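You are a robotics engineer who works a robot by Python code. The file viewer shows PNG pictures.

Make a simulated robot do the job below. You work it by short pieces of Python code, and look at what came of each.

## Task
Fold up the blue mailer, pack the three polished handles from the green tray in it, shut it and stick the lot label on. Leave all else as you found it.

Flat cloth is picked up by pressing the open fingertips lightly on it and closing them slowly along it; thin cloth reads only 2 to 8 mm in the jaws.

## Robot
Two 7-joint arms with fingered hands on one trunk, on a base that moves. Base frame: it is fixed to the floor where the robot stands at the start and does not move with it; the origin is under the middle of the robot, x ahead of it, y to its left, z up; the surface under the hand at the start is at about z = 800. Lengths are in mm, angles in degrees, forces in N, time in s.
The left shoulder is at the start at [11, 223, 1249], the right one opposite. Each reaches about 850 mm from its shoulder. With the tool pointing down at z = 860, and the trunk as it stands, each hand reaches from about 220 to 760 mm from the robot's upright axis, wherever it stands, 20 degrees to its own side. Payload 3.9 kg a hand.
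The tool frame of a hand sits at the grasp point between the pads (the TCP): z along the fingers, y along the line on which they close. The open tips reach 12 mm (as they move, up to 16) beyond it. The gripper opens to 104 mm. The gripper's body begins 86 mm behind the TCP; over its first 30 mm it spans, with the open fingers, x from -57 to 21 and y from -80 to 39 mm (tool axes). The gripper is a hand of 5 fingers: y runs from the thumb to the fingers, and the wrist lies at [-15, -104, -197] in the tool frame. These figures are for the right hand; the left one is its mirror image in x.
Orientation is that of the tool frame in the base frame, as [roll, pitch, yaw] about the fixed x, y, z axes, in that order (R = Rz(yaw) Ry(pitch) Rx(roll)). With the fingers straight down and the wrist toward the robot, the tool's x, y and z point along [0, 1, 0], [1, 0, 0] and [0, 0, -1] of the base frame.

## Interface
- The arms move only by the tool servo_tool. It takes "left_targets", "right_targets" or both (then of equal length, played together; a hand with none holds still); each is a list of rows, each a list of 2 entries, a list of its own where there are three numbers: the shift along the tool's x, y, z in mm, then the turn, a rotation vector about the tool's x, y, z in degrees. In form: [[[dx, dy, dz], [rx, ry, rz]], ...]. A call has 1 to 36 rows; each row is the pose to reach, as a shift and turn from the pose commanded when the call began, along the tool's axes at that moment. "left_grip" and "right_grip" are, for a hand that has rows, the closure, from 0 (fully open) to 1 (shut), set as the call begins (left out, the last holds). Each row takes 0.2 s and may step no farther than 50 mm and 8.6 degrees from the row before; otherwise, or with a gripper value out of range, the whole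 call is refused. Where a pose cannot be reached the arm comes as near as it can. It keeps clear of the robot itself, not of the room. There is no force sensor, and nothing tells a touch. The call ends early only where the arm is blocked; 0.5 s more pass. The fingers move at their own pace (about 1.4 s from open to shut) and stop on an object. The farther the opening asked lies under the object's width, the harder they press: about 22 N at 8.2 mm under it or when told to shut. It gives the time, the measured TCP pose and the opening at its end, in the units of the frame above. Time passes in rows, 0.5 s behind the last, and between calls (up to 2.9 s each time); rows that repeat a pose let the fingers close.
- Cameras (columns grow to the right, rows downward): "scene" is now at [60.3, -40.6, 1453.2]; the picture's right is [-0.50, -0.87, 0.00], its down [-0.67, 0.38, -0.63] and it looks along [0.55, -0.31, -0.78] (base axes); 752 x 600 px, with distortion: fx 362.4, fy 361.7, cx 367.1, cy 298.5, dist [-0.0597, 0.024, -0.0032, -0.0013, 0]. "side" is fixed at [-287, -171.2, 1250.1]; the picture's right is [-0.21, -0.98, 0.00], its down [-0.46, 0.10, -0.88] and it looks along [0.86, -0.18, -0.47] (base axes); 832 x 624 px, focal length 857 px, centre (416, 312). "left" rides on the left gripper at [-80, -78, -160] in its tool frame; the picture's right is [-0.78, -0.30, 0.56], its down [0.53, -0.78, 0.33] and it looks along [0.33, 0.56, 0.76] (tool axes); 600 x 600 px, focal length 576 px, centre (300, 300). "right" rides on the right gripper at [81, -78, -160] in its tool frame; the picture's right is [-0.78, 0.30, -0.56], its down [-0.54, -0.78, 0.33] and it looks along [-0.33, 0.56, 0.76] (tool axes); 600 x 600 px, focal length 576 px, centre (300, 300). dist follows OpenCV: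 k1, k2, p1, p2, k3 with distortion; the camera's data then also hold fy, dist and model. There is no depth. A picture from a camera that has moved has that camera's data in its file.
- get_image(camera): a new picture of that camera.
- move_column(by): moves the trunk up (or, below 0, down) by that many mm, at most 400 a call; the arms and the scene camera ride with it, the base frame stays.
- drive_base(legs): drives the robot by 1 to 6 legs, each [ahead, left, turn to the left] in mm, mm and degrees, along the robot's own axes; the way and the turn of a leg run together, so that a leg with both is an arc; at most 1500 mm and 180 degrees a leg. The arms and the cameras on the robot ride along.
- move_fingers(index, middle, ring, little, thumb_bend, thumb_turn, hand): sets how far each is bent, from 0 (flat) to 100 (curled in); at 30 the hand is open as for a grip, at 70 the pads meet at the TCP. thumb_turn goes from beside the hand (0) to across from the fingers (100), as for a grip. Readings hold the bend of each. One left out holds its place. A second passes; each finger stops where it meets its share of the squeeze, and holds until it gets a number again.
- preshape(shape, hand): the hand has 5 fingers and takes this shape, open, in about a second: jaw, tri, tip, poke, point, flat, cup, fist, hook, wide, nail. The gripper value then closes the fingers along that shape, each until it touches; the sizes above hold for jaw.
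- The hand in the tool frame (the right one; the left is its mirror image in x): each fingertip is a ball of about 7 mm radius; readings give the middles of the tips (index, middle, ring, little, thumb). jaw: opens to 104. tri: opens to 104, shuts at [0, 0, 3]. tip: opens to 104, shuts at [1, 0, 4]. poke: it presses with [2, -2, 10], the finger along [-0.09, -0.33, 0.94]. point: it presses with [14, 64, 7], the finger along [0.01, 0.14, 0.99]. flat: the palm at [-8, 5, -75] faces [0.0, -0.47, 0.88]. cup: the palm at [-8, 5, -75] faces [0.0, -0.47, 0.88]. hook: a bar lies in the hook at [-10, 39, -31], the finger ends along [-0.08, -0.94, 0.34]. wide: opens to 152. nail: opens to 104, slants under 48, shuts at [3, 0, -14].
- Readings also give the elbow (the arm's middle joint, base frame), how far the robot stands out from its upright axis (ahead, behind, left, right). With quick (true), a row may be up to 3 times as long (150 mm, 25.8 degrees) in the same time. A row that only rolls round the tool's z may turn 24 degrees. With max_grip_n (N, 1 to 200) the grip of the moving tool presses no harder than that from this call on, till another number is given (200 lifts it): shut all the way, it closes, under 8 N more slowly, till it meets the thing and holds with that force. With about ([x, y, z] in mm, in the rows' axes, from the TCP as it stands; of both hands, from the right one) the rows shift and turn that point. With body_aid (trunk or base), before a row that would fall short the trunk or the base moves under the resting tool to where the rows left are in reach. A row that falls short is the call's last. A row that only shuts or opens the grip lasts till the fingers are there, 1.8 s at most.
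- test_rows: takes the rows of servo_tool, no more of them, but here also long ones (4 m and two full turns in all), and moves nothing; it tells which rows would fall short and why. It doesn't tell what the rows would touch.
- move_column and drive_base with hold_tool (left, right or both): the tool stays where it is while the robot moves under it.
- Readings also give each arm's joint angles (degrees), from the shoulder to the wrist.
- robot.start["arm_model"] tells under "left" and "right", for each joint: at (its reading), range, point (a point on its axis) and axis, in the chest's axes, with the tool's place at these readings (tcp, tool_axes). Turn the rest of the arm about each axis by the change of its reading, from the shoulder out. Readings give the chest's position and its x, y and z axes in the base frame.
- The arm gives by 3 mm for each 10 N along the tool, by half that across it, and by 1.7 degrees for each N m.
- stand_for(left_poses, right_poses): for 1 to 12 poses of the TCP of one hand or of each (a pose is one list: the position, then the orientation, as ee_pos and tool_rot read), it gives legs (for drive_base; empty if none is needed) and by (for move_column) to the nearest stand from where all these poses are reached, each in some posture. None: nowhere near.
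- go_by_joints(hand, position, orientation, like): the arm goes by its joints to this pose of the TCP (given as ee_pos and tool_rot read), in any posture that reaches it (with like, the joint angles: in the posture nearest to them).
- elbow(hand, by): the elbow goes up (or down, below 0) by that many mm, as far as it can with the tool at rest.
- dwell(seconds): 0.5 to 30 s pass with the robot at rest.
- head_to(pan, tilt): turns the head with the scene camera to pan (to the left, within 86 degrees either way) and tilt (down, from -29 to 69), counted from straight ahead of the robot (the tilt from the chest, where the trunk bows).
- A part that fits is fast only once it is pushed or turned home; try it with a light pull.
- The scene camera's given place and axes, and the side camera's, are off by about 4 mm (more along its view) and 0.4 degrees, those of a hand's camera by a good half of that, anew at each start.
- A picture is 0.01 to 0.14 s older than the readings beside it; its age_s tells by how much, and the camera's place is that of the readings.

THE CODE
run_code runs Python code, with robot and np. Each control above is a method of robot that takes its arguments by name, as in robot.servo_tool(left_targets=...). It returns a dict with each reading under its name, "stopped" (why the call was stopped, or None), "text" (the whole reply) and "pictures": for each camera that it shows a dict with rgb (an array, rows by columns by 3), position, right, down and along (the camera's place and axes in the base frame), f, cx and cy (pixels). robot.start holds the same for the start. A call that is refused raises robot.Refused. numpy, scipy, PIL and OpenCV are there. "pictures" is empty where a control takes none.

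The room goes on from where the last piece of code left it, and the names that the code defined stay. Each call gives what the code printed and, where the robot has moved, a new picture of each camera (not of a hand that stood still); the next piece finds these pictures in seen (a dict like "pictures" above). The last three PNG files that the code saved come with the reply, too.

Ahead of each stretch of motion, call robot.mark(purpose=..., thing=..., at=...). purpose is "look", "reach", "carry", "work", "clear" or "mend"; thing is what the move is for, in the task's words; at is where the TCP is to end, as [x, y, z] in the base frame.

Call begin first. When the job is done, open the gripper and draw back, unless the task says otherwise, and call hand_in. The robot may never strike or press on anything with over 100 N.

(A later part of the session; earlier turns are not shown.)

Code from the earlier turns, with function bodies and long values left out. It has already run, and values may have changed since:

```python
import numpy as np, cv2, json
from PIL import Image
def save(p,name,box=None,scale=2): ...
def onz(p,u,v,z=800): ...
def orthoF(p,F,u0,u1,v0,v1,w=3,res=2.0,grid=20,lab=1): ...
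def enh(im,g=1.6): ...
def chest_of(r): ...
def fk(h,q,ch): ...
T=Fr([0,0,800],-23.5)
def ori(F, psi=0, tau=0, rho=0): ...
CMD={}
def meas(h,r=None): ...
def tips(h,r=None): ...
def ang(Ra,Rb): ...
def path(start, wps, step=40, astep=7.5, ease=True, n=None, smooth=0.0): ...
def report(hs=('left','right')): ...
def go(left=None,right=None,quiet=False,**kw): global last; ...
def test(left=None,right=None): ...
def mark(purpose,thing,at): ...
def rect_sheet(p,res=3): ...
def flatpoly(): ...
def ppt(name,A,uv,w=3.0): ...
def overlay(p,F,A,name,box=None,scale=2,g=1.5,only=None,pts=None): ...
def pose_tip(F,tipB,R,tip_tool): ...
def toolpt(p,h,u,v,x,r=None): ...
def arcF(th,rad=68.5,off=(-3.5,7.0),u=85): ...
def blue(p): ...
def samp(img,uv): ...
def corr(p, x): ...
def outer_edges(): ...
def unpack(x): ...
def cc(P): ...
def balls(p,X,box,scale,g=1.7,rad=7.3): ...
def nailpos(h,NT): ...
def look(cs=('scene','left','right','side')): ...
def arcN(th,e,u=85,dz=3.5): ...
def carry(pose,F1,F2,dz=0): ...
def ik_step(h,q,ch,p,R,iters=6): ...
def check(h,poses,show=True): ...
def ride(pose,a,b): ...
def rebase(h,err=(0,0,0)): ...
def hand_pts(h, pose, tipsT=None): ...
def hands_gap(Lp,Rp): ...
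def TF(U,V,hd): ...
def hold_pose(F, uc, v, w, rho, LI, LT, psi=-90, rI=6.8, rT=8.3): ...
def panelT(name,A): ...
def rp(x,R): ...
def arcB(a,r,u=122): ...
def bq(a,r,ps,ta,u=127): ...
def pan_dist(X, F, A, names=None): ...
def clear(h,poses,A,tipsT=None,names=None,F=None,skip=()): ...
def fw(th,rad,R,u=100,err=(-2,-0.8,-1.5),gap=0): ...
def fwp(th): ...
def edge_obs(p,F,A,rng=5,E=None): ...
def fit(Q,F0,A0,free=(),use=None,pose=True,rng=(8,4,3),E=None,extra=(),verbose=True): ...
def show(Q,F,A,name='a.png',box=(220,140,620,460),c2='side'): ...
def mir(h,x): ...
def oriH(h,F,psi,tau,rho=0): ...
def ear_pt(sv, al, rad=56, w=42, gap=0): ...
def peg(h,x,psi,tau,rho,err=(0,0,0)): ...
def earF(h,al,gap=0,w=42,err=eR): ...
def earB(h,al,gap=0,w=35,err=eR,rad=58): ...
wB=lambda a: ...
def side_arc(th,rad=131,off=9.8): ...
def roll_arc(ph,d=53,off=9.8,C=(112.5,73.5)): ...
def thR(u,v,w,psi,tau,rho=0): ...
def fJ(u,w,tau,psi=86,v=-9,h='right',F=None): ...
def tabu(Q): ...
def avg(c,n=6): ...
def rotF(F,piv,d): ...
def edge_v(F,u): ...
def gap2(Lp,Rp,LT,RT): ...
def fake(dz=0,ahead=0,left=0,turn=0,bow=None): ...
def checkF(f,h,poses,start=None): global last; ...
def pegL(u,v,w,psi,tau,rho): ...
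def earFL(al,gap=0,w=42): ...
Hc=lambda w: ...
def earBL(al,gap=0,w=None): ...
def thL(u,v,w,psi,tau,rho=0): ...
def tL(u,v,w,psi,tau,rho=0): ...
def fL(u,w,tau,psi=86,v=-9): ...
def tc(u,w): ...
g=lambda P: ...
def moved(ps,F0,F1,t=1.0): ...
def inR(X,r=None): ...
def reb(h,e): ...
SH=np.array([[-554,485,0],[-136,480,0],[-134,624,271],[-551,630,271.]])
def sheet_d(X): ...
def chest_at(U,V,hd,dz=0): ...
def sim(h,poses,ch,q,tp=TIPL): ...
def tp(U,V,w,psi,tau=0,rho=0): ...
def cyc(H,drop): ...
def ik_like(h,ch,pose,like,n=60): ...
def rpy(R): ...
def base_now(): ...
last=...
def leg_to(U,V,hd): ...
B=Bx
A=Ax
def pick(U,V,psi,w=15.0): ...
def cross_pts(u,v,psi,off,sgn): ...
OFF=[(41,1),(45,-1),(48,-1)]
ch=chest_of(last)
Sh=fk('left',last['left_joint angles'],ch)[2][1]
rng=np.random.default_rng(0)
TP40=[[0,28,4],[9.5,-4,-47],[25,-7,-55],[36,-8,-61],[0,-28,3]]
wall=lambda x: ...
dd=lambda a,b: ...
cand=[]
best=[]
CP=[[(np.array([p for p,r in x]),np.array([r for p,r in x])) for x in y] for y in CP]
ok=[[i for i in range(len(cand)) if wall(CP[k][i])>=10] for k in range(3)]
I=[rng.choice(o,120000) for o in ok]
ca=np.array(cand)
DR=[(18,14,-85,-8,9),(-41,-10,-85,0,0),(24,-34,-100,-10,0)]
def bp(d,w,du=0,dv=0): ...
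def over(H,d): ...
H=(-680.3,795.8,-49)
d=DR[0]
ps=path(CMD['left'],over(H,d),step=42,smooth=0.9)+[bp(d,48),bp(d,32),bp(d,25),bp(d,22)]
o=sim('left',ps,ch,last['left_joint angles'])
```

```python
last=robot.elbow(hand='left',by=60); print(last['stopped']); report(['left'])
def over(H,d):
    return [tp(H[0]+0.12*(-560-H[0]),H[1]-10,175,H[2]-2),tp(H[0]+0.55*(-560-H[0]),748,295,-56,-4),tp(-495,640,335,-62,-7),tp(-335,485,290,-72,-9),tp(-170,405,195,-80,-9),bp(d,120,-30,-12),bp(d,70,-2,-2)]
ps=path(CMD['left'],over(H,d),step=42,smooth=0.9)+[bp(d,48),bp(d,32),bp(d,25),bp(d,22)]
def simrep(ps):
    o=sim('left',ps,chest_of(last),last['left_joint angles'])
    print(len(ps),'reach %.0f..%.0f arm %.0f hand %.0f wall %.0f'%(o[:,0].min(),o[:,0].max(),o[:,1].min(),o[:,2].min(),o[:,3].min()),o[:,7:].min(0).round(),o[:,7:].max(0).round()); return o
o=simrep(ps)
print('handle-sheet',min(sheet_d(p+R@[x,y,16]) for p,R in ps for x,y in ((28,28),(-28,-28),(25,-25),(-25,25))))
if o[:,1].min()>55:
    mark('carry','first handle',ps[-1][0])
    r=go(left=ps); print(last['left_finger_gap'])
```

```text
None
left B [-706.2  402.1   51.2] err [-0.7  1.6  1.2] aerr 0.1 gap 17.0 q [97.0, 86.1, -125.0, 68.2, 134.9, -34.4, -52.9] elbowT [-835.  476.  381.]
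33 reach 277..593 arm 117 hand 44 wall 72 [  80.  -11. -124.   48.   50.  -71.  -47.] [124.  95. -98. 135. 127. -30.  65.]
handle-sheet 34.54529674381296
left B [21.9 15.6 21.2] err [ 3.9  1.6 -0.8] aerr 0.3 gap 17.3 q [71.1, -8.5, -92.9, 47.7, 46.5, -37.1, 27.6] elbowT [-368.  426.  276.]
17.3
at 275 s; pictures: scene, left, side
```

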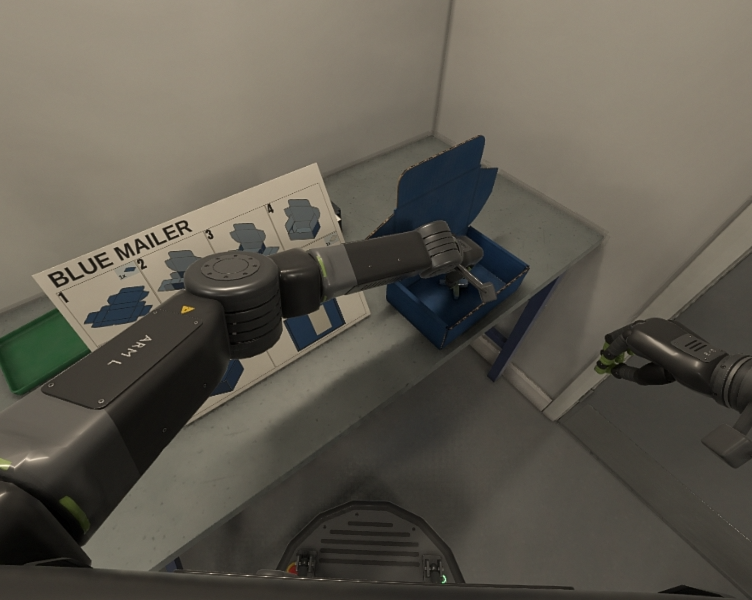

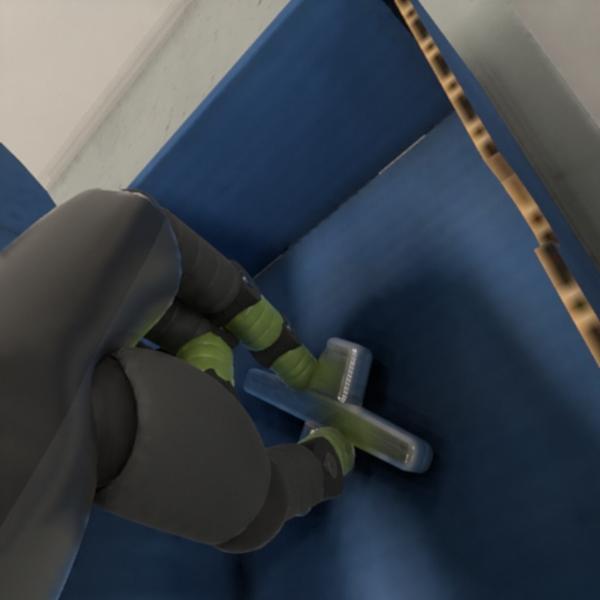

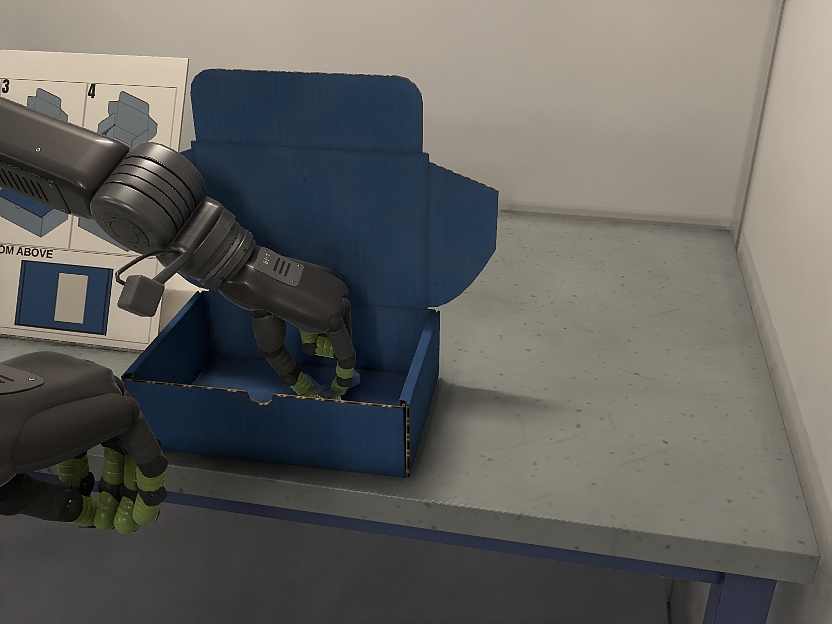

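```python
def over(H,d):
    return [tp(H[0]+0.12*(-560-H[0]),H[1]-10,175,H[2]-2),tp(H[0]+0.55*(-560-H[0]),748,295,-56,-4),tp(-490,635,338,-62,-6),tp(-320,470,315,-72,-5),tp(-150,385,240,-80,-5),bp(d,135,-30,-16),bp(d,70,-2,-2)]
H2=(-597.8,824,-43)
ps=[bp(d,22),bp(d,23),bp(d,36)]+path(bp(d,36),over(H2,d)[::-1]+[tp(H2[0],H2[1],90,H2[2]),tp(H2[0],H2[1],46,H2[2])],step=46,smooth=0.9)
o=simrep(ps)
for (p,R),x in list(zip(ps,o))[5:22]: print(T.L(p).round(),x[:4].round(),x[4:7].round())
print(clear('left',ps[2:],A,TP40))
```

```text
30 reach 294..590 arm 78 hand 45 wall 42 [ 64.  -8. -93.  49.  45. -75. -24.] [ 94.  92. -64. 132. 108. -34.  51.]
[ 14. 412. 133.] [522. 105. 163. 475.] [-401.  483.  330.]
[-20. 405. 160.] [487.  92. 157. 479.] [-425.  503.  341.]
[-58. 399. 183.] [450.  83. 157. 482.] [-452.  521.  351.]
[-97. 393. 206.] [414.  79. 163. 486.] [-479.  536.  361.]
[-135.  390.  229.] [382.  78. 162. 486.] [-507.  548.  371.]
[-173.  398.  248.] [353.  81. 161. 477.] [-541.  557.  381.]
[-211.  415.  265.] [329.  88. 154. 459.] [-581.  563.  389.]
[-248.  434.  282.] [311. 109. 145. 439.] [-625.  564.  396.]
[-286.  453.  298.] [299. 140. 137. 420.] [-669.  559.  402.]
[-322.  476.  311.] [294. 157. 127. 396.] [-714.  547.  404.]
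[-355.  504.  318.] [298. 176. 115. 368.] [-755.  530.  403.]
[-387.  535.  323.] [310. 188.  89. 336.] [-789.  510.  400.]
[-420.  567.  327.] [327. 195.  68. 304.] [-816.  491.  399.]
[-452.  598.  331.] [348. 200.  56. 272.] [-836.  473.  399.]
[-483.  630.  332.] [372. 202.  50. 240.] [-849.  460.  399.]
[-512.  663.  325.] [399. 201.  45. 206.] [-855.  453.  398.]
[-538.  697.  313.] [428. 199.  57. 172.] [-857.  452.  398.]
{'lid': (15.4, 0, 18), 'floor': (17.9, 0, 23), 'back': (26.2, 0, 18), 'dustL': (32.8, 0, 0), 'tuck': (33.5, 0, 0)}
at 275 s; pictures: none, as the robot has not moved
```

```python
mark('clear','first handle',ps[3][0])
r=go(left=ps[:3],left_grip=0.52,quiet=True)
mark('reach','second handle in the green tray',tp(H2[0],H2[1],19,H2[2])[0])
r=go(left=ps[3:])
print(T.L(meas('left')[0]),T.L(tips('left'))[[0,4]].round(1))
H=H2; Lc=avg('left',3); im=orthoF(Lc,T,H[0]-70,H[0]+70,H[1]-60,H[1]+60,w=14.5,res=6,grid=10); Image.fromarray(enh(im,1.6)).save('a.png')
```

```text
left B [-622.2  425.3   45.4] err [ 0.1 -1.2 -0.6] aerr 0.4 gap 51.5 q [65.5, 77.4, -85.1, 68.2, 107.0, -33.7, -22.8] elbowT [-801.  504.  352.]
[-597.6711669   822.82415269   43.8       ] [[-576.5  846.8   39.9]
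 [-620.8  798.5   41. ]]
at 284 s; pictures: scene, left, side, a.png
```

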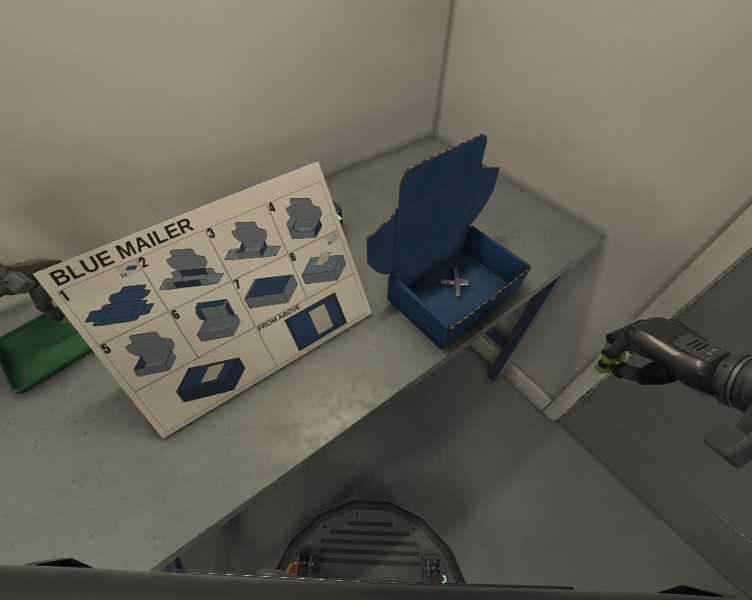

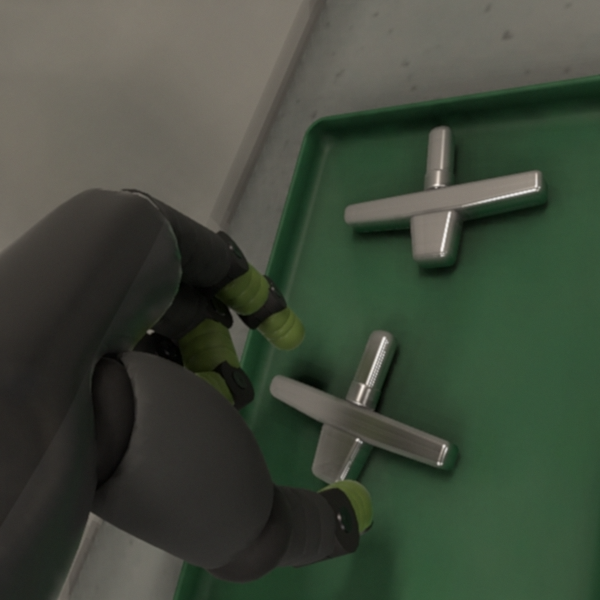

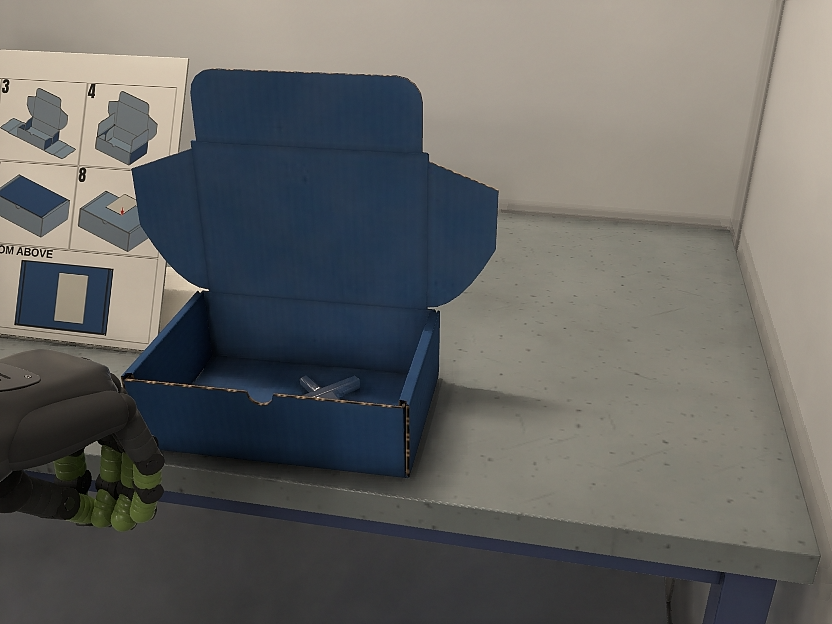

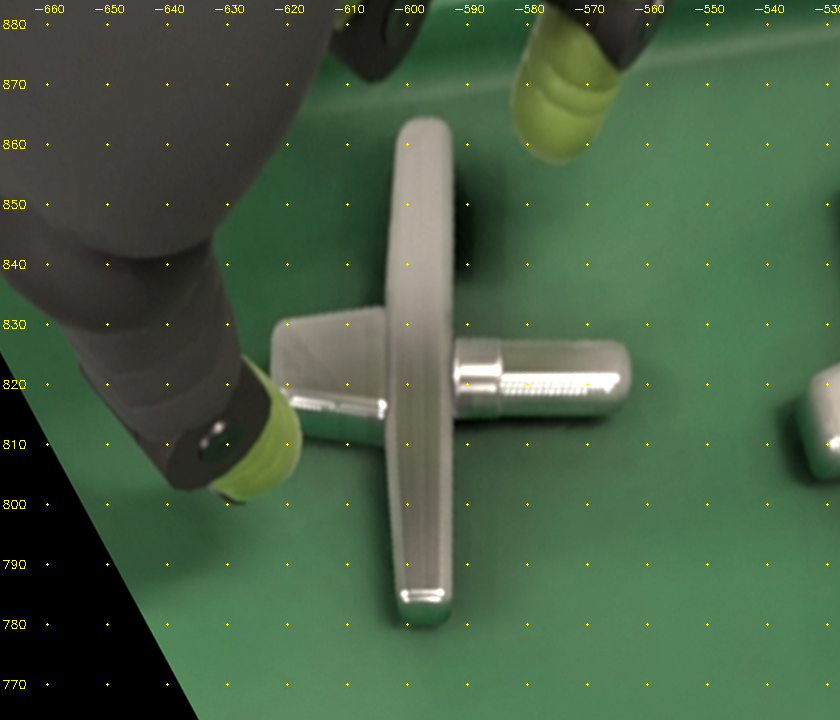

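```python
def pick(U,V,psi,w=19.4):
    ps=[tp(U,V,33,psi),tp(U,V,22.5,psi),tp(U,V,w,psi)]
    r=go(left=ps)
    r=go(left=[ps[-1]]*5,left_grip=1.0,max_grip_n=15,quiet=True)
    print('gap',last['left_finger_gap'],last['left_fingertips'][0],last['left_fingertips'][4],last['clock'])
    return r
H=(-598.3,822.8,-43); r=pick(*H)
```

```text
left B [-621.7  424.5   18.6] err [ 1.1 -0.8 -0.8] aerr 0.4 gap 51.5 q [62.1, 75.4, -84.9, 65.7, 109.8, -30.8, -25.7] elbowT [-792.  506.  343.]
gap 17.2 [-1.5, 14.2, 4.1] [0.4, -19.4, 3.0] 287.9
at 288 s; pictures: scene, left, side
```

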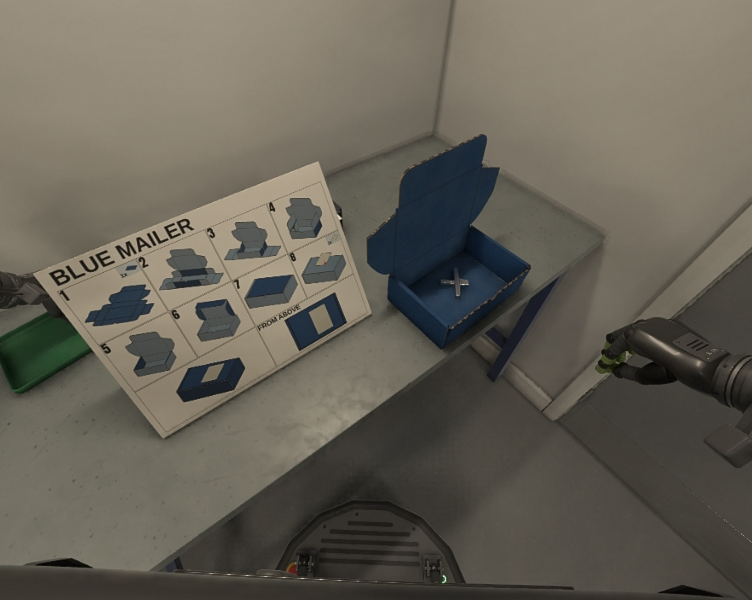

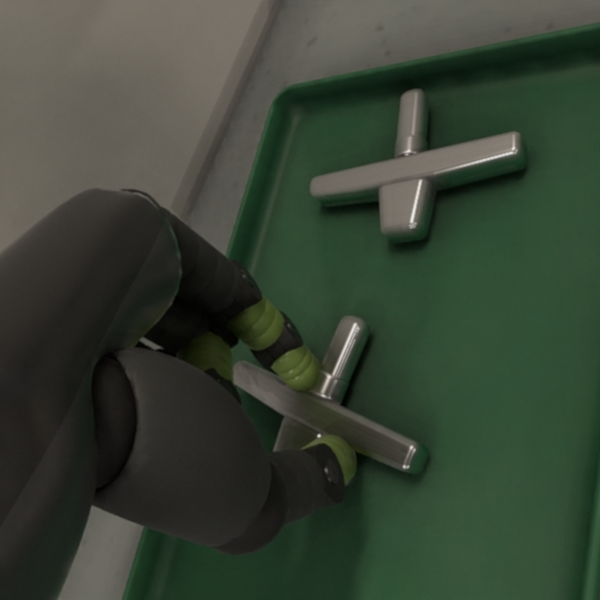

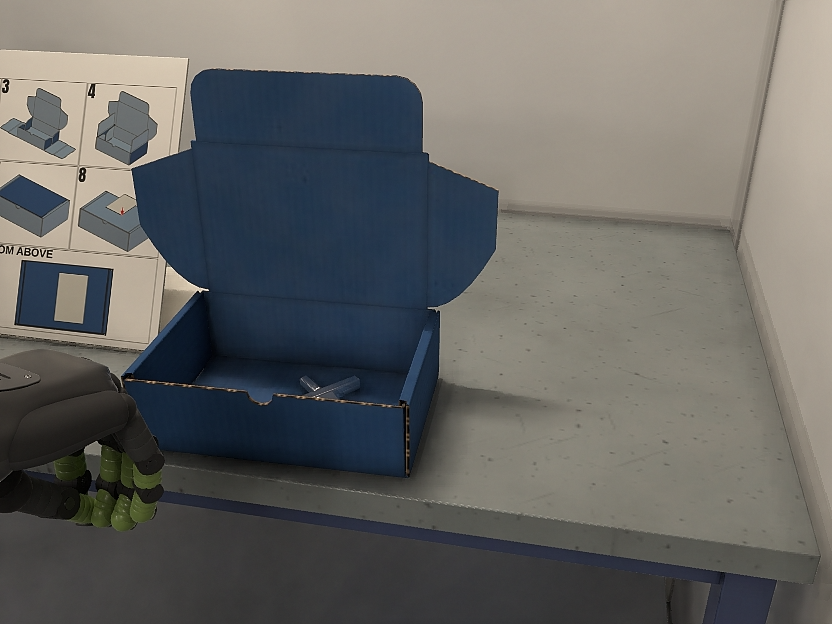

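```python
Lc=avg('left',3); S=avg('scene',4)
a=enh(orthoF(Lc,T,-570,-440,765,885,w=14.5,res=6,grid=10),1.6)
Bs,As=fit({'scene':S},B,A,free=('back','front'),rng=(6,4,3))
b=enh(orthoF(S,Bs,-120,120,-80,80,w=12,res=4.5,grid=20),2.2)
Image.fromarray(np.hstack([a,b])).save('a.png')
d=DR[1]
ps=[tp(H[0],H[1],w,H[2]) for w in (23,32,50)]; ps+=path(ps[-1],over(H,d),step=42,smooth=0.9,ease=True)[1:]+[bp(d,48),bp(d,30),bp(d,21),bp(d,18)]
o=simrep(ps); print(clear('left',ps[:-3],A,TP40))
print('handle-sheet',min(sheet_d(p+R@[x,y,16]) for p,R in ps for x,y in ((28,28),(-28,-28),(25,-25),(-25,25))))
```

```text
shift [-1.32  0.8   0.32] {'back': 89.0, 'front': 84.7} {'scene': 132} med 0.47
33 reach 295..558 arm 78 hand 46 wall 43 [ 63.  -0. -92.  63.  55. -75. -25.] [ 95.  91. -66. 132. 109. -31.  52.]
{'inL': (16.1, 29, 14), 'topL': (16.3, 29, 14), 'outL': (21.1, 29, 14), 'earFL': (25.0, 29, 14), 'lid': (29.3, 29, 18)}
handle-sheet 33.92410142440778
at 288 s; pictures: a.png
```

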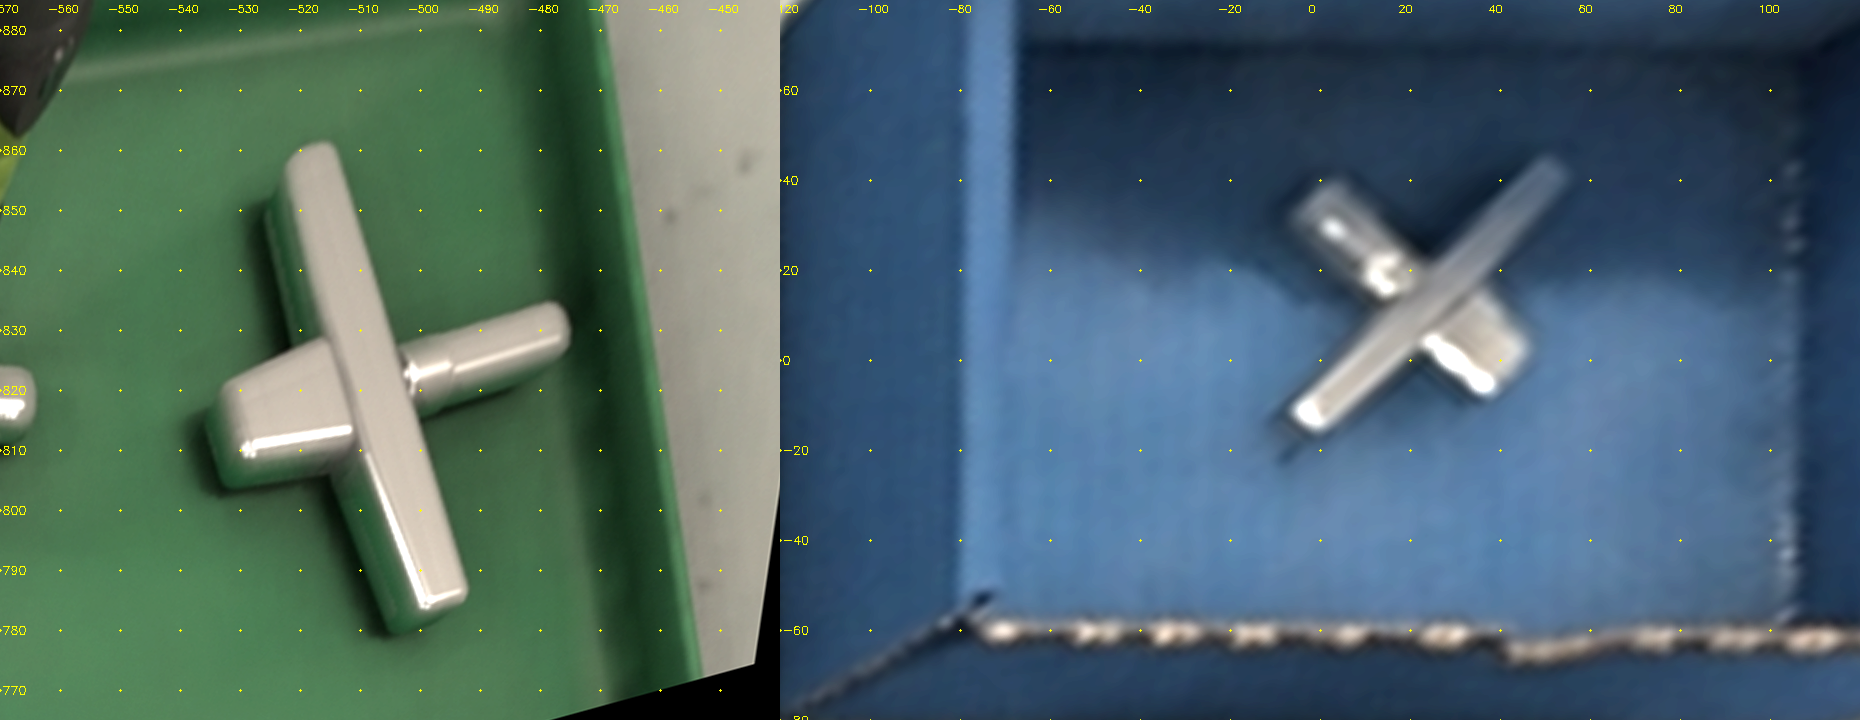

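```python
h1=cross_pts(24,14.5,-85,41,1); h1=(np.array([p for p,r in h1]),np.array([r for p,r in h1]))
OFF=[None,(43,-1),(45,-1)]
cand=[]
for u in range(-72,67,5):
  for v in range(-36,41,5):
    for psi in (-25,-40,-55,-70,-85,-100):
      x=cross_pts(u,v,psi,44,-1); x=(np.array([p for p,r in x]),np.array([r for p,r in x]))
      if wall(x)<9 or dd(x,h1)<5: continue
      for tau,rho in ((0,0),(0,9),(-9,0),(8,0),(7,8),(-8,8)):
        ps_=(B.W([u,v,19]),ori(B,psi,tau,rho)); rc=np.linalg.norm(ps_[0]+ps_[1]@[15,-104,-197]-Sh)
        if rc>598: continue
        c=clear('left',[ps_],A,TP40[1:4],names=['front','back','lid','inL','topL','dustL']); m=min(y[0] for y in c.values())
        if m>=7: cand.append(((u,v,psi,tau,rho),m,round(rc),round(dd(x,h1),1),x)); break
print(len(cand)); best=[]
for i,a in enumerate(cand):
    for b_ in cand[i+1:]:
        if np.hypot(a[0][0]-b_[0][0],a[0][1]-b_[0][1])<48: continue
        s=min(dd(a[4],b_[4]),a[3],b_[3])
        if s>3: best.append((round(s,1),a[:4],b_[:4]))
best.sort(key=lambda x:-x[0])
for b_ in best[:12]: print(b_)
```

```text
236
(np.float64(9.6), ((-72, 4, -25, 0, 9), 9.6, 580, np.float64(41.1)), ((-27, -21, -70, 0, 0), 25.4, 562, np.float64(9.8)))
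(np.float64(9.2), ((-72, -16, -25, 7, 8), 7.2, 586, np.float64(35.4)), ((28, -36, -100, -8, 8), 12.6, 596, np.float64(9.2)))
(np.float64(9.2), ((-72, -11, -25, 7, 8), 11.3, 586, np.float64(36.1)), ((28, -36, -100, -8, 8), 12.6, 596, np.float64(9.2)))
(np.float64(9.2), ((-72, -6, -25, 0, 9), 9.6, 579, np.float64(37.3)), ((28, -36, -100, -8, 8), 12.6, 596, np.float64(9.2)))
(np.float64(9.2), ((-72, -1, -25, 0, 9), 9.6, 580, np.float64(39.0)), ((28, -36, -100, -8, 8), 12.6, 596, np.float64(9.2)))
(np.float64(9.2), ((-72, 4, -25, 0, 9), 9.6, 580, np.float64(41.1)), ((28, -36, -100, -8, 8), 12.6, 596, np.float64(9.2)))
(np.float64(9.2), ((-67, -16, -25, 7, 8), 7.2, 591, np.float64(30.4)), ((28, -36, -100, -8, 8), 12.6, 596, np.float64(9.2)))
(np.float64(9.2), ((-67, -16, -40, 7, 8), 9.8, 573, np.float64(28.9)), ((28, -36, -100, -8, 8), 12.6, 596, np.float64(9.2)))
(np.float64(9.2), ((-67, -11, -25, 7, 8), 12.2, 591, np.float64(31.2)), ((28, -36, -100, -8, 8), 12.6, 596, np.float64(9.2)))
(np.float64(9.2), ((-67, -11, -40, 7, 8), 9.8, 574, np.float64(28.8)), ((28, -36, -100, -8, 8), 12.6, 596, np.float64(9.2)))
(np.float64(9.2), ((-67, -6, -25, 0, 9), 11.7, 584, np.float64(32.5)), ((28, -36, -100, -8, 8), 12.6, 596, np.float64(9.2)))
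(np.float64(9.2), ((-67, -6, -40, 7, 8), 9.8, 574, np.float64(29.3)), ((28, -36, -100, -8, 8), 12.6, 596, np.float64(9.2)))
at 288 s; pictures: none, as the robot has not moved
```

```python
DR[1]=(-73,1,-25,0,9); DR[2]=(-30,-22,-70,0,0); d=DR[1]
def over(H,d):
    pm=(-80+d[2])/2
    return [tp(H[0]+0.12*(-560-H[0]),H[1]-10,175,H[2]-2),tp(H[0]+0.55*(-560-H[0]),748,295,-56,-4),tp(-490,635,338,-62,-6),tp(-320,475,315,min(-62,pm),-3),tp(-160,400,240,pm,-2),bp(d,130,-14,-14),bp(d,75,0,-2)]
ps=[tp(H[0],H[1],w,H[2]) for w in (23,32,50)]; ps+=path(ps[-1],over(H,d),step=42,smooth=0.9,ease=True)[1:]+[bp(d,50),bp(d,32),bp(d,23),bp(d,20)]
o=simrep(ps); c=clear('left',ps[:-3],A,TP40); print(c, clear('left',ps[-3:],A,TP40,names=['inL','topL','lid','back','dustL','front']),hands_gap(ps,[CMD['right']]))
hs=min(min(pan_dist(p+R@[x,y,12],B,A,['inL','topL','front','back','lid','dustL']).values()) for p,R in ps for x,y in ((28,28),(-28,-28),(25,-25),(-25,25),(-28,28),(28,-28))); print(hs)
if o[:,1].min()>50 and o[:,0].min()>262 and hs>6:
    mark('carry','second handle',ps[-1][0])
    r=go(left=ps); print(last['left_finger_gap'])
```

```text
33 reach 295..581 arm 101 hand 46 wall 43 [  63.  -15. -101.   54.   43.  -97.  -25.] [ 96.  91. -66. 132. 109. -31.  93.]
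{'lid': (15.2, 29, 18), 'inL': (17.4, 28, 23), 'topL': (18.2, 27, 23), 'earFL': (20.9, 29, 23), 'dustL': (21.5, 29, 18)} {'topL': (9.6, 2, 22), 'inL': (9.6, 2, 22), 'lid': (14.5, 2, 18), 'back': (15.0, 2, 18), 'front': (18.7, 2, 14)} (108, 'row', 29, (10, 15))
0.0
at 288 s; pictures: none, as the robot has not moved
```

```python
def held(ps,off,sgn):
    pts=cross_pts(0,0,0,off,sgn); m=1e9
    for p,R in ps:
        for c,r_ in pts: m=min(m,min(pan_dist(p+R@[-c[0],c[1],10],B,A,['inL','topL','front','back','lid','dustL']).values())-r_)
    return m
hs=held(ps[-10:],43,-1); print(hs)
if hs>6:
    mark('carry','second handle',ps[-1][0])
    r=go(left=ps); print(last['left_finger_gap'])
```

```text
11.233998855052079
Traceback (most recent call last):
  File "code149", line 10, in <module>
    r=go(left=ps); print(last['left_finger_gap'])
  File "code8", line 56, in go
    r=robot.servo_tool(**args,**kw); last=r
Refused: row 4 steps farther than a row can; nothing moved
at 288 s; pictures: scene, side
```

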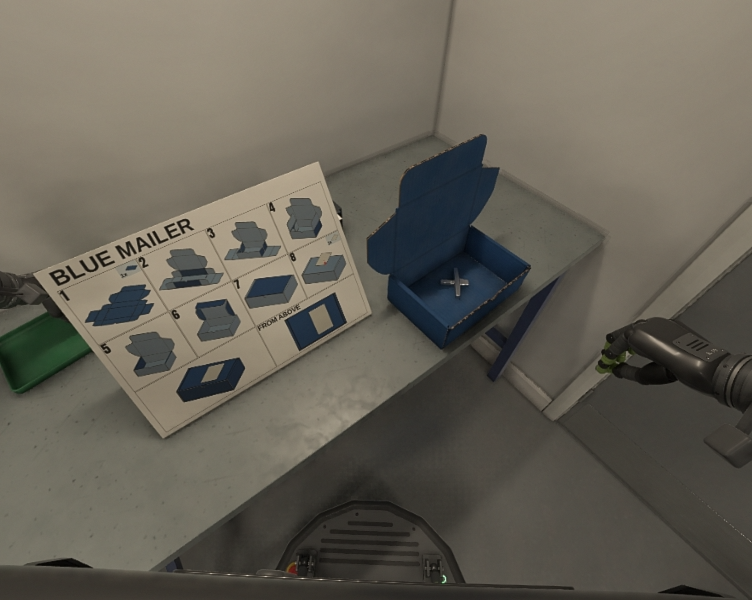

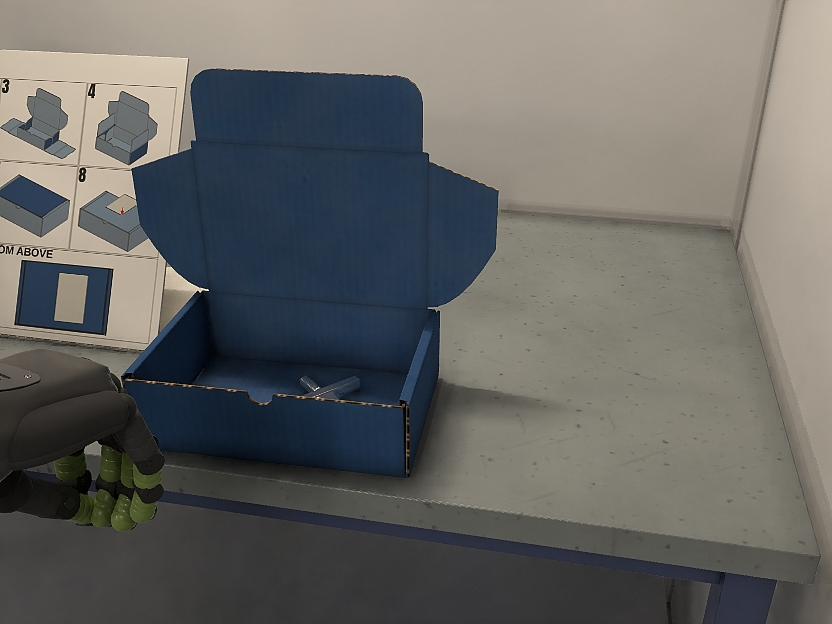

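```python
ps=[tp(H[0],H[1],w,H[2]) for w in (23,32,50)]
ps+=path(ps[-1],over(H,d),step=42,smooth=0.9)+[bp(d,50),bp(d,32),bp(d,23),bp(d,20)]
al=[CMD['left']]+ps
print(max(np.linalg.norm(a[0]-b[0]) for a,b in zip(al,al[1:])), max(ang(a[1],b[1]) for a,b in zip(al,al[1:])))
o=simrep(ps)
if o[:,1].min()>50:
    mark('carry','second polished handle',ps[-1][0])
    r=go(left=ps)
    print(last['left_finger_gap'],last['clock'])
```

```text
41.22977275374592 7.362459420311772
34 reach 295..581 arm 100 hand 46 wall 43 [  63.  -15. -101.   54.   43.  -97.  -25.] [ 96.  91. -65. 132. 109. -31.  93.]
left B [-71.5   1.3  18.8] err [ 1.5  0.3 -1.2] aerr 0.3 gap 16.7 q [70.3, -14.0, -93.6, 54.4, 34.7, -86.8, 88.8] elbowT [-348.  396.  279.]
16.7 295.8
at 296 s; pictures: scene, left, side
```

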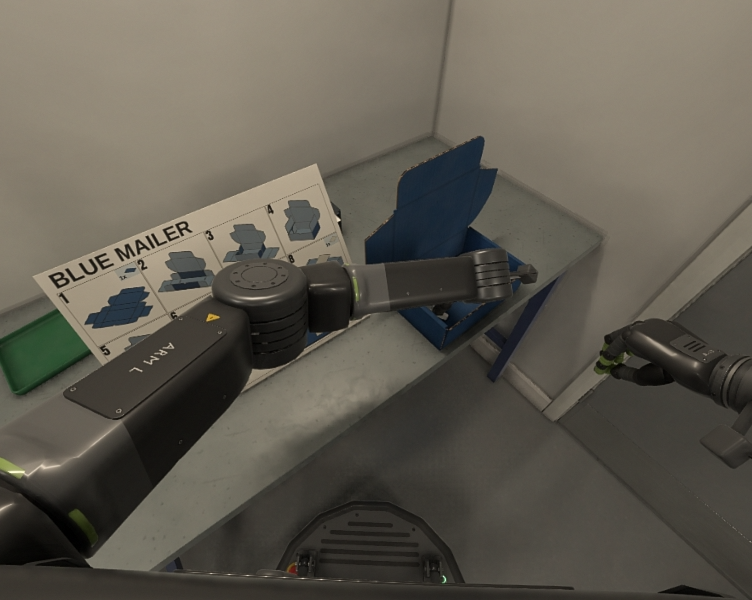

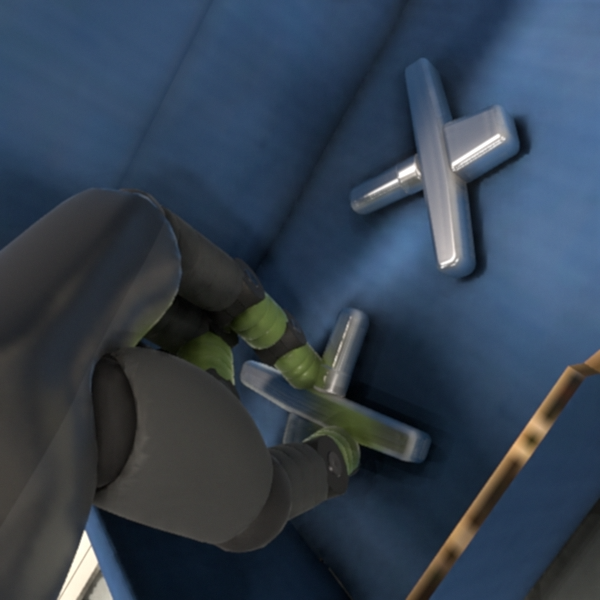

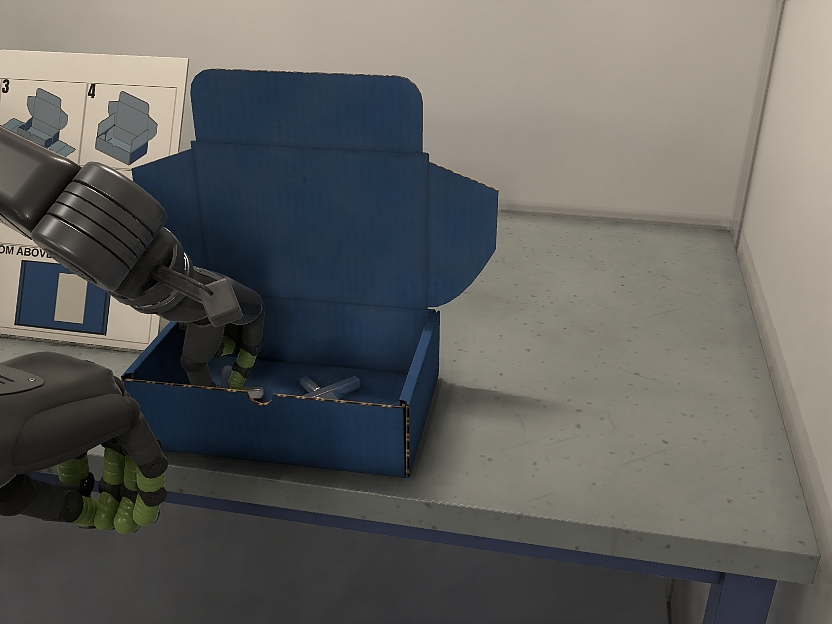

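```python
P=seen['left']
for px in [(245,372),(425,450),(355,312),(290,440)]:
    try: print(px, B.L(onz(P,px,B.W([0,0,12])[2])).round(1))
    except Exception as e: print(e)
H3=(-507.8,819.5,-32)
rel=[bp(d,20),bp(d,21),bp(d,34)]
wp=over(H3,d)[::-1]
ps=path(rel[-1],wp+[tp(H3[0],H3[1],70,H3[2]),tp(H3[0],H3[1],46,H3[2])],step=44,smooth=0.9)
o=simrep(rel+ps)
print(o[:,:4].round())
```

```text
unsupported operand type(s) for -: 'tuple' and 'float'
unsupported operand type(s) for -: 'tuple' and 'float'
unsupported operand type(s) for -: 'tuple' and 'float'
unsupported operand type(s) for -: 'tuple' and 'float'
30 reach 294..579 arm 42 hand 46 wall 49 [  57.  -14.  -94.   54.   35. -101.  -10.] [ 87.  90. -52. 132.  98. -40.  89.]
[[579. 156.  85. 461.]
 [579. 156.  85. 461.]
 [575. 155.  89. 461.]
 [569. 155.  95. 462.]
 [553. 152. 108. 468.]
 [530. 144. 118. 473.]
 [487. 121. 122. 472.]
 [445. 101. 127. 470.]
 [406.  88. 136. 468.]
 [372.  77. 142. 463.]
 [346.  75. 141. 452.]
 [323.  74. 135. 435.]
 [306.  88. 129. 419.]
 [296. 117. 125. 402.]
 [294. 145. 118. 380.]
 [299. 165. 101. 353.]
 [311. 183.  79. 324.]
 [328. 194.  62. 295.]
 [350. 200.  55. 266.]
 [376. 201.  48. 236.]
 [404. 196.  46. 201.]
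 [434. 188.  61. 163.]
 [460. 178.  86. 130.]
 [472. 156.  95. 103.]
 [480. 125.  95.  83.]
 [490.  96.  73.  67.]
 [501.  70.  57.  57.]
 [510.  51.  54.  52.]
 [522.  42.  54.  49.]
 [527.  43.  57.  49.]]
at 296 s; pictures: none, as the robot has not moved
```

```python
for px in [(245,372),(425,450),(355,312),(290,440)]:
    print(px, B.L(onz(P,px[0],px[1],B.W([0,0,12])[2])).round(1))
print(o[-8:].round())
```

```text
(245, 372) [-82.6  43.   12. ]
(425, 450) [-56.5 -37.6  12. ]
(355, 312) [-36.9  11.   12. ]
(290, 440) [-87.2   6.4  12. ]
[[ 460.  178.   86.  130. -835.  474.  392.   74.   86.  -56.   94.   96.
   -66.  -10.]
 [ 472.  156.   95.  103. -825.  483.  385.   72.   84.  -58.   91.   91.
   -63.   -5.]
 [ 480.  125.   95.   83. -813.  493.  376.   70.   81.  -61.   88.   84.
   -60.    3.]
 [ 490.   96.   73.   67. -798.  503.  365.   68.   77.  -63.   86.   77.
   -57.   12.]
 [ 501.   70.   57.   57. -787.  509.  353.   65.   74.  -65.   82.   74.
   -53.   16.]
 [ 510.   51.   54.   52. -779.  512.  341.   62.   72.  -67.   79.   72.
   -47.   17.]
 [ 522.   42.   54.   49. -769.  515.  327.   58.   69.  -69.   76.   70.
   -42.   19.]
 [ 527.   43.   57.   49. -765.  515.  320.   57.   68.  -69.   74.   70.
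   -40.   19.]]
at 296 s; pictures: none, as the robot has not moved
```

```python
H3=(-507.8,819.5,-34)
wp=over(H3,d)[::-1]
ps=path(rel[-1],wp+[tp(H3[0],H3[1],95,H3[2])],step=44,smooth=0.9)
o=simrep(rel+ps)
mark('clear','second polished handle',rel[-1][0])
r=go(left=rel,left_grip=0.53)
if not r['stopped']:
    mark('reach','third polished handle',ps[-1][0])
    r=go(left=ps)
    print(last['left_finger_gap'],last['clock'])
```

```text
29 reach 294..579 arm 50 hand 45 wall 48 [  61.  -14.  -94.   54.   35. -101.   -9.] [ 87.  90. -52. 132.  98. -46.  89.]
left B [-72.1   2.8  33.2] err [ 0.9  1.8 -0.8] aerr 0.2 gap 48.1 q [71.3, -13.1, -92.7, 56.9, 35.1, -88.7, 88.6] elbowT [-348.  405.  281.]
left B [-530.7  419.3   94.1] err [ 1.7 -0.2 -0.9] aerr 0.3 gap 48.1 q [63.7, 71.3, -70.8, 77.9, 73.5, -45.3, 16.1] elbowT [-774.  519.  339.]
48.1 304.3
at 304 s; pictures: scene, left, side
```

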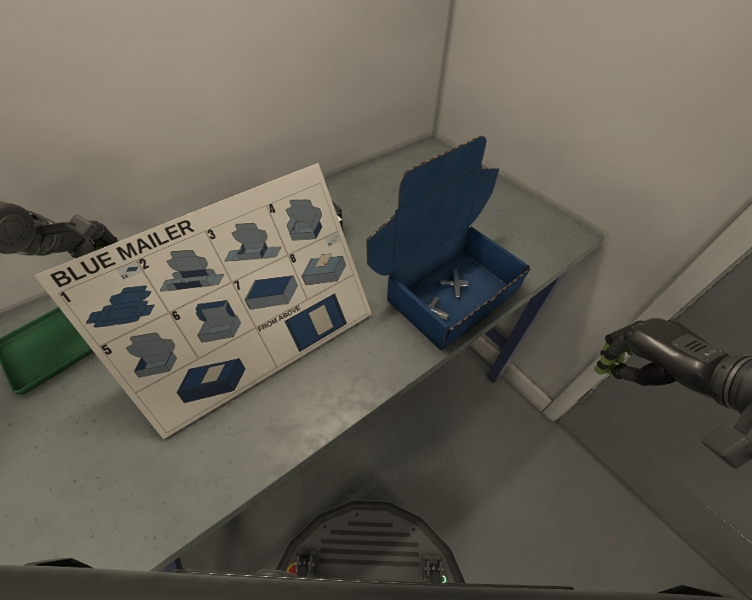

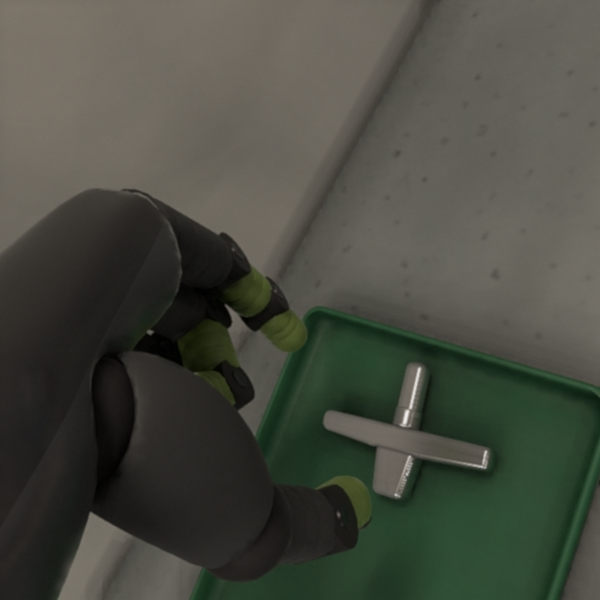

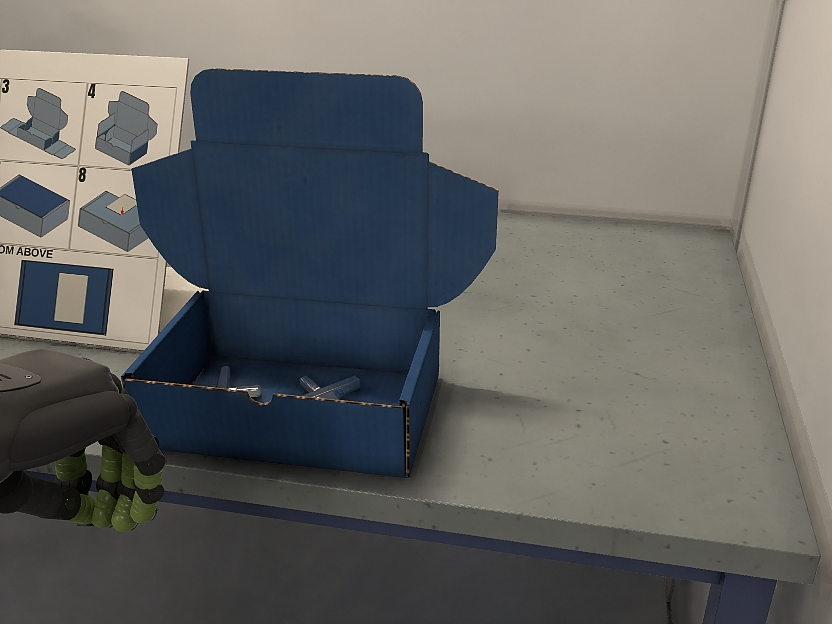

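```python
P=seen['left']
im=orthoF(P,T,-580,-440,750,890,w=13,res=5,grid=10); save(im,'o.png') if save.__code__.co_argcount>=2 else None
pts={}
for n,px in dict(barA=(325,420),barB=(492,460),stem=(417,365),hub=(391,497),mid=(404,440)).items():
    pts[n]=T.L(onz(P,px[0],px[1],T.W([0,0,13])[2])); print(n,pts[n].round(1))
v=pts['barB']-pts['barA']; print(np.degrees(np.arctan2(v[1],v[0])),np.linalg.norm(v),(pts['barA']+pts['barB'])/2)
```

```text
barA [-520.3  859.2   13. ]
barB [-495.9  782.2   13. ]
stem [-476.3  830.3   13. ]
hub [-531.5  811.7   13. ]
mid [-508.   818.8   13. ]
-72.36609968763923 80.7817429632407 [-508.10393711  820.68756993   13.        ]
at 304 s; pictures: o.png
```

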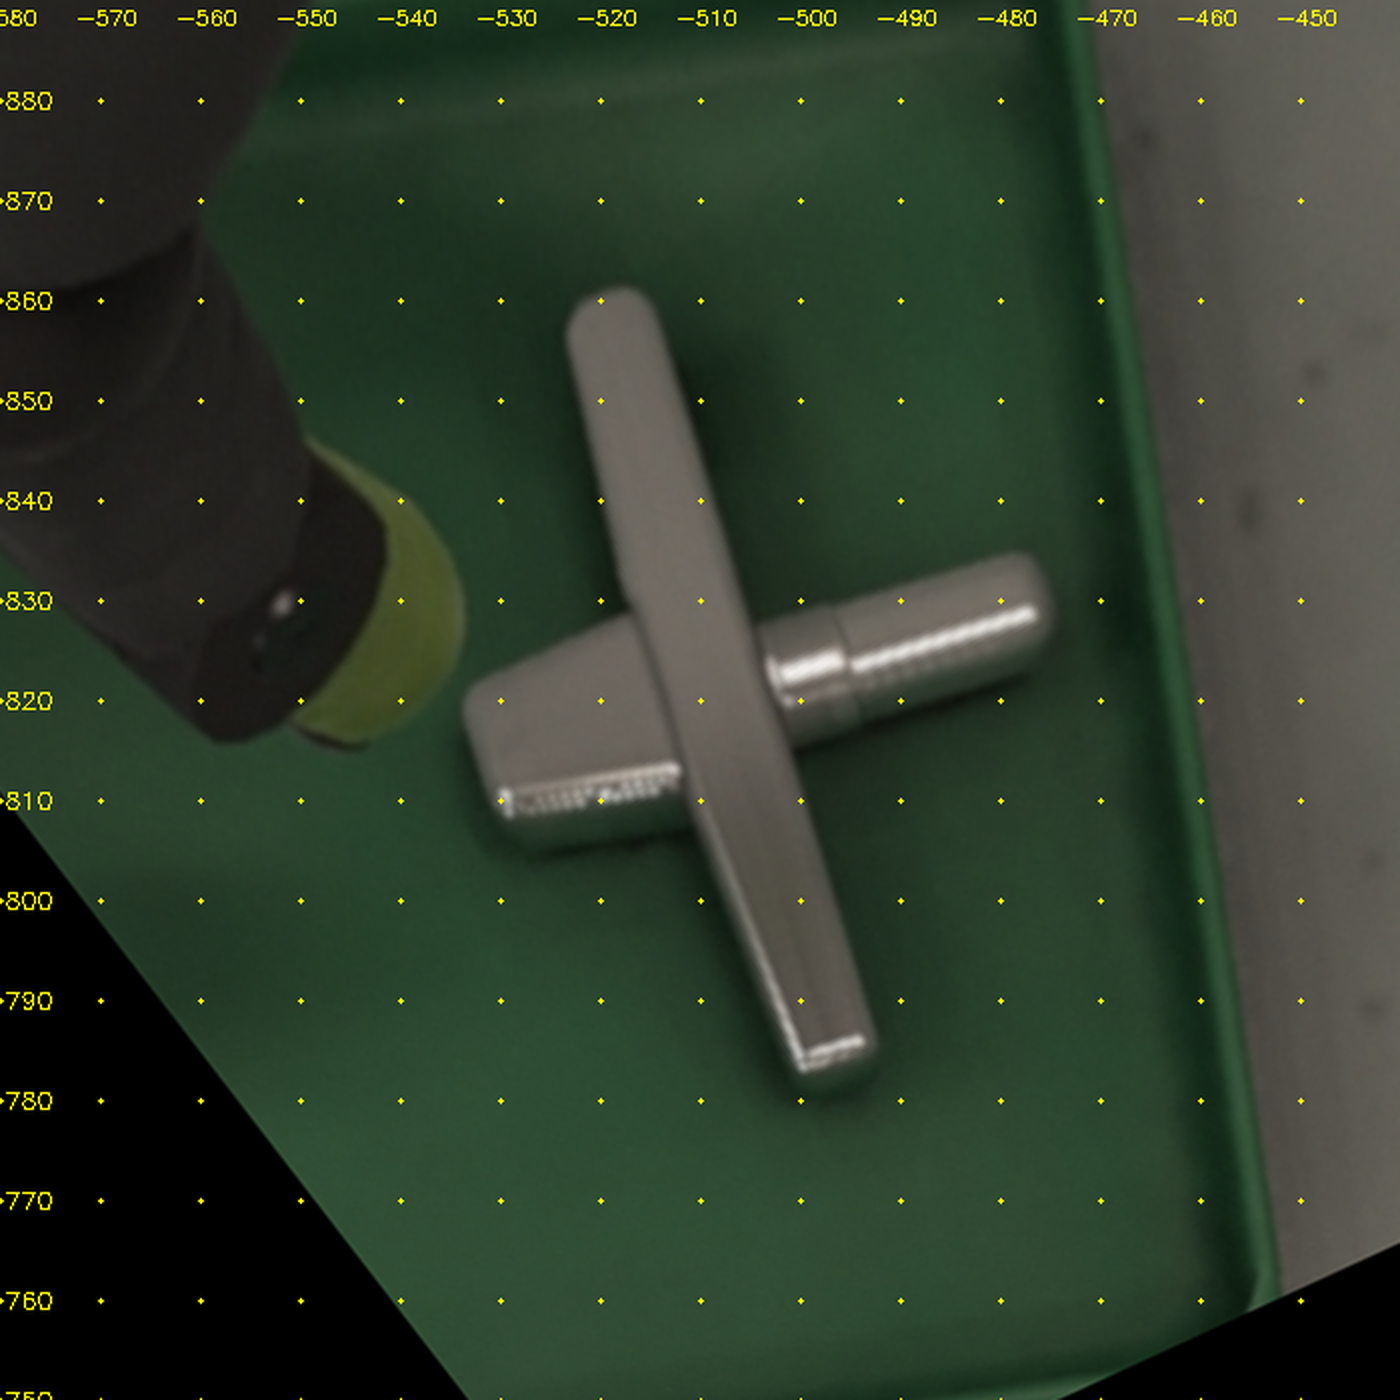

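```python
for psi in (-28,-31,-34):
    ps=path(CMD['left'],[tp(-508.8,818.8,46,psi)],step=25)+[tp(-508.8,818.8,w,psi) for w in (33,22.5,19.4)]
    o=simrep(ps); print(o[:,1].round(), o[-1,4:7].round())
q=last['left_joint angles']; _,_,pts=fk('left',q,chest_of(last))
print([T.L(x).round() for x in pts]); print(T.L(last['left_elbow']) if 'left_elbow' in last else [k for k in last if 'elbow' in k])
print(SH)
arm=[pts[3]+(pts[4]-pts[3])*t for t in (0,1)]+[pts[4]+(pts[5]-pts[4])*t for t in np.linspace(0.15,1,7)]
print([round(sheet_d(x)) for x in arm])
```

```text
7 reach 515..528 arm 38 hand 51 wall 49 [ 57.  67. -74.  74.  64. -44.  18.] [ 63.  71. -71.  78.  72. -37.  29.]
[48. 42. 38. 38. 40. 42. 43.] [-762.  520.  314.]
7 reach 515..530 arm 42 hand 55 wall 48 [ 57.  67. -74.  73.  68. -44.  17.] [ 63.  71. -71.  78.  73. -36.  22.]
[48. 44. 42. 42. 44. 46. 47.] [-762.  520.  314.]
7 reach 516..534 arm 46 hand 57 wall 48 [ 57.  67. -73.  72.  72. -44.  16.] [ 63.  71. -71.  78.  73. -35.  16.]
[49. 47. 46. 47. 48. 50. 51.] [-762.  520.  314.]
[array([-559.,  194.,  392.]), array([-612.,  238.,  392.]), array([-666.,  319.,  377.]), array([-776.,  518.,  339.]), array([-722.,  599.,  322.]), array([-578.,  742.,  290.]), array([-559.,  769.,  246.])]
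[-773.60145704  518.97051521  338.9       ]
[[-554.  485.    0.]
 [-136.  480.    0.]
 [-134.  624.  271.]
 [-551.  630.  271.]]
[261, 182, 157, 136, 119, 108, 103, 106, 117]
at 304 s; pictures: none, as the robot has not moved
```

```python
H=(-508.8,818.8,-32)
ps=path(CMD['left'],[tp(H[0],H[1],46,H[2])],step=25,ease=False)+[tp(H[0],H[1],w,H[2]) for w in (33,22.5,19.4)]
mark('reach','third polished handle',ps[-1][0])
r=go(left=ps)
r=go(left=[ps[-1]]*5,left_grip=1.0,max_grip_n=15,quiet=True)
print('gap',last['left_finger_gap'],last['left_fingertips'][0],last['left_fingertips'][4],last['clock'])
```

```text
left B [-532.1  420.    18.3] err [ 1.3  1.2 -1.1] aerr 0.3 gap 48.1 q [56.3, 67.1, -72.3, 72.3, 69.4, -35.9, 20.0] elbowT [-761.  517.  313.]
gap 17.2 [-1.1, 14.1, 4.5] [0.5, -19.6, 2.8] 308.0
at 308 s; pictures: scene, left, side
```

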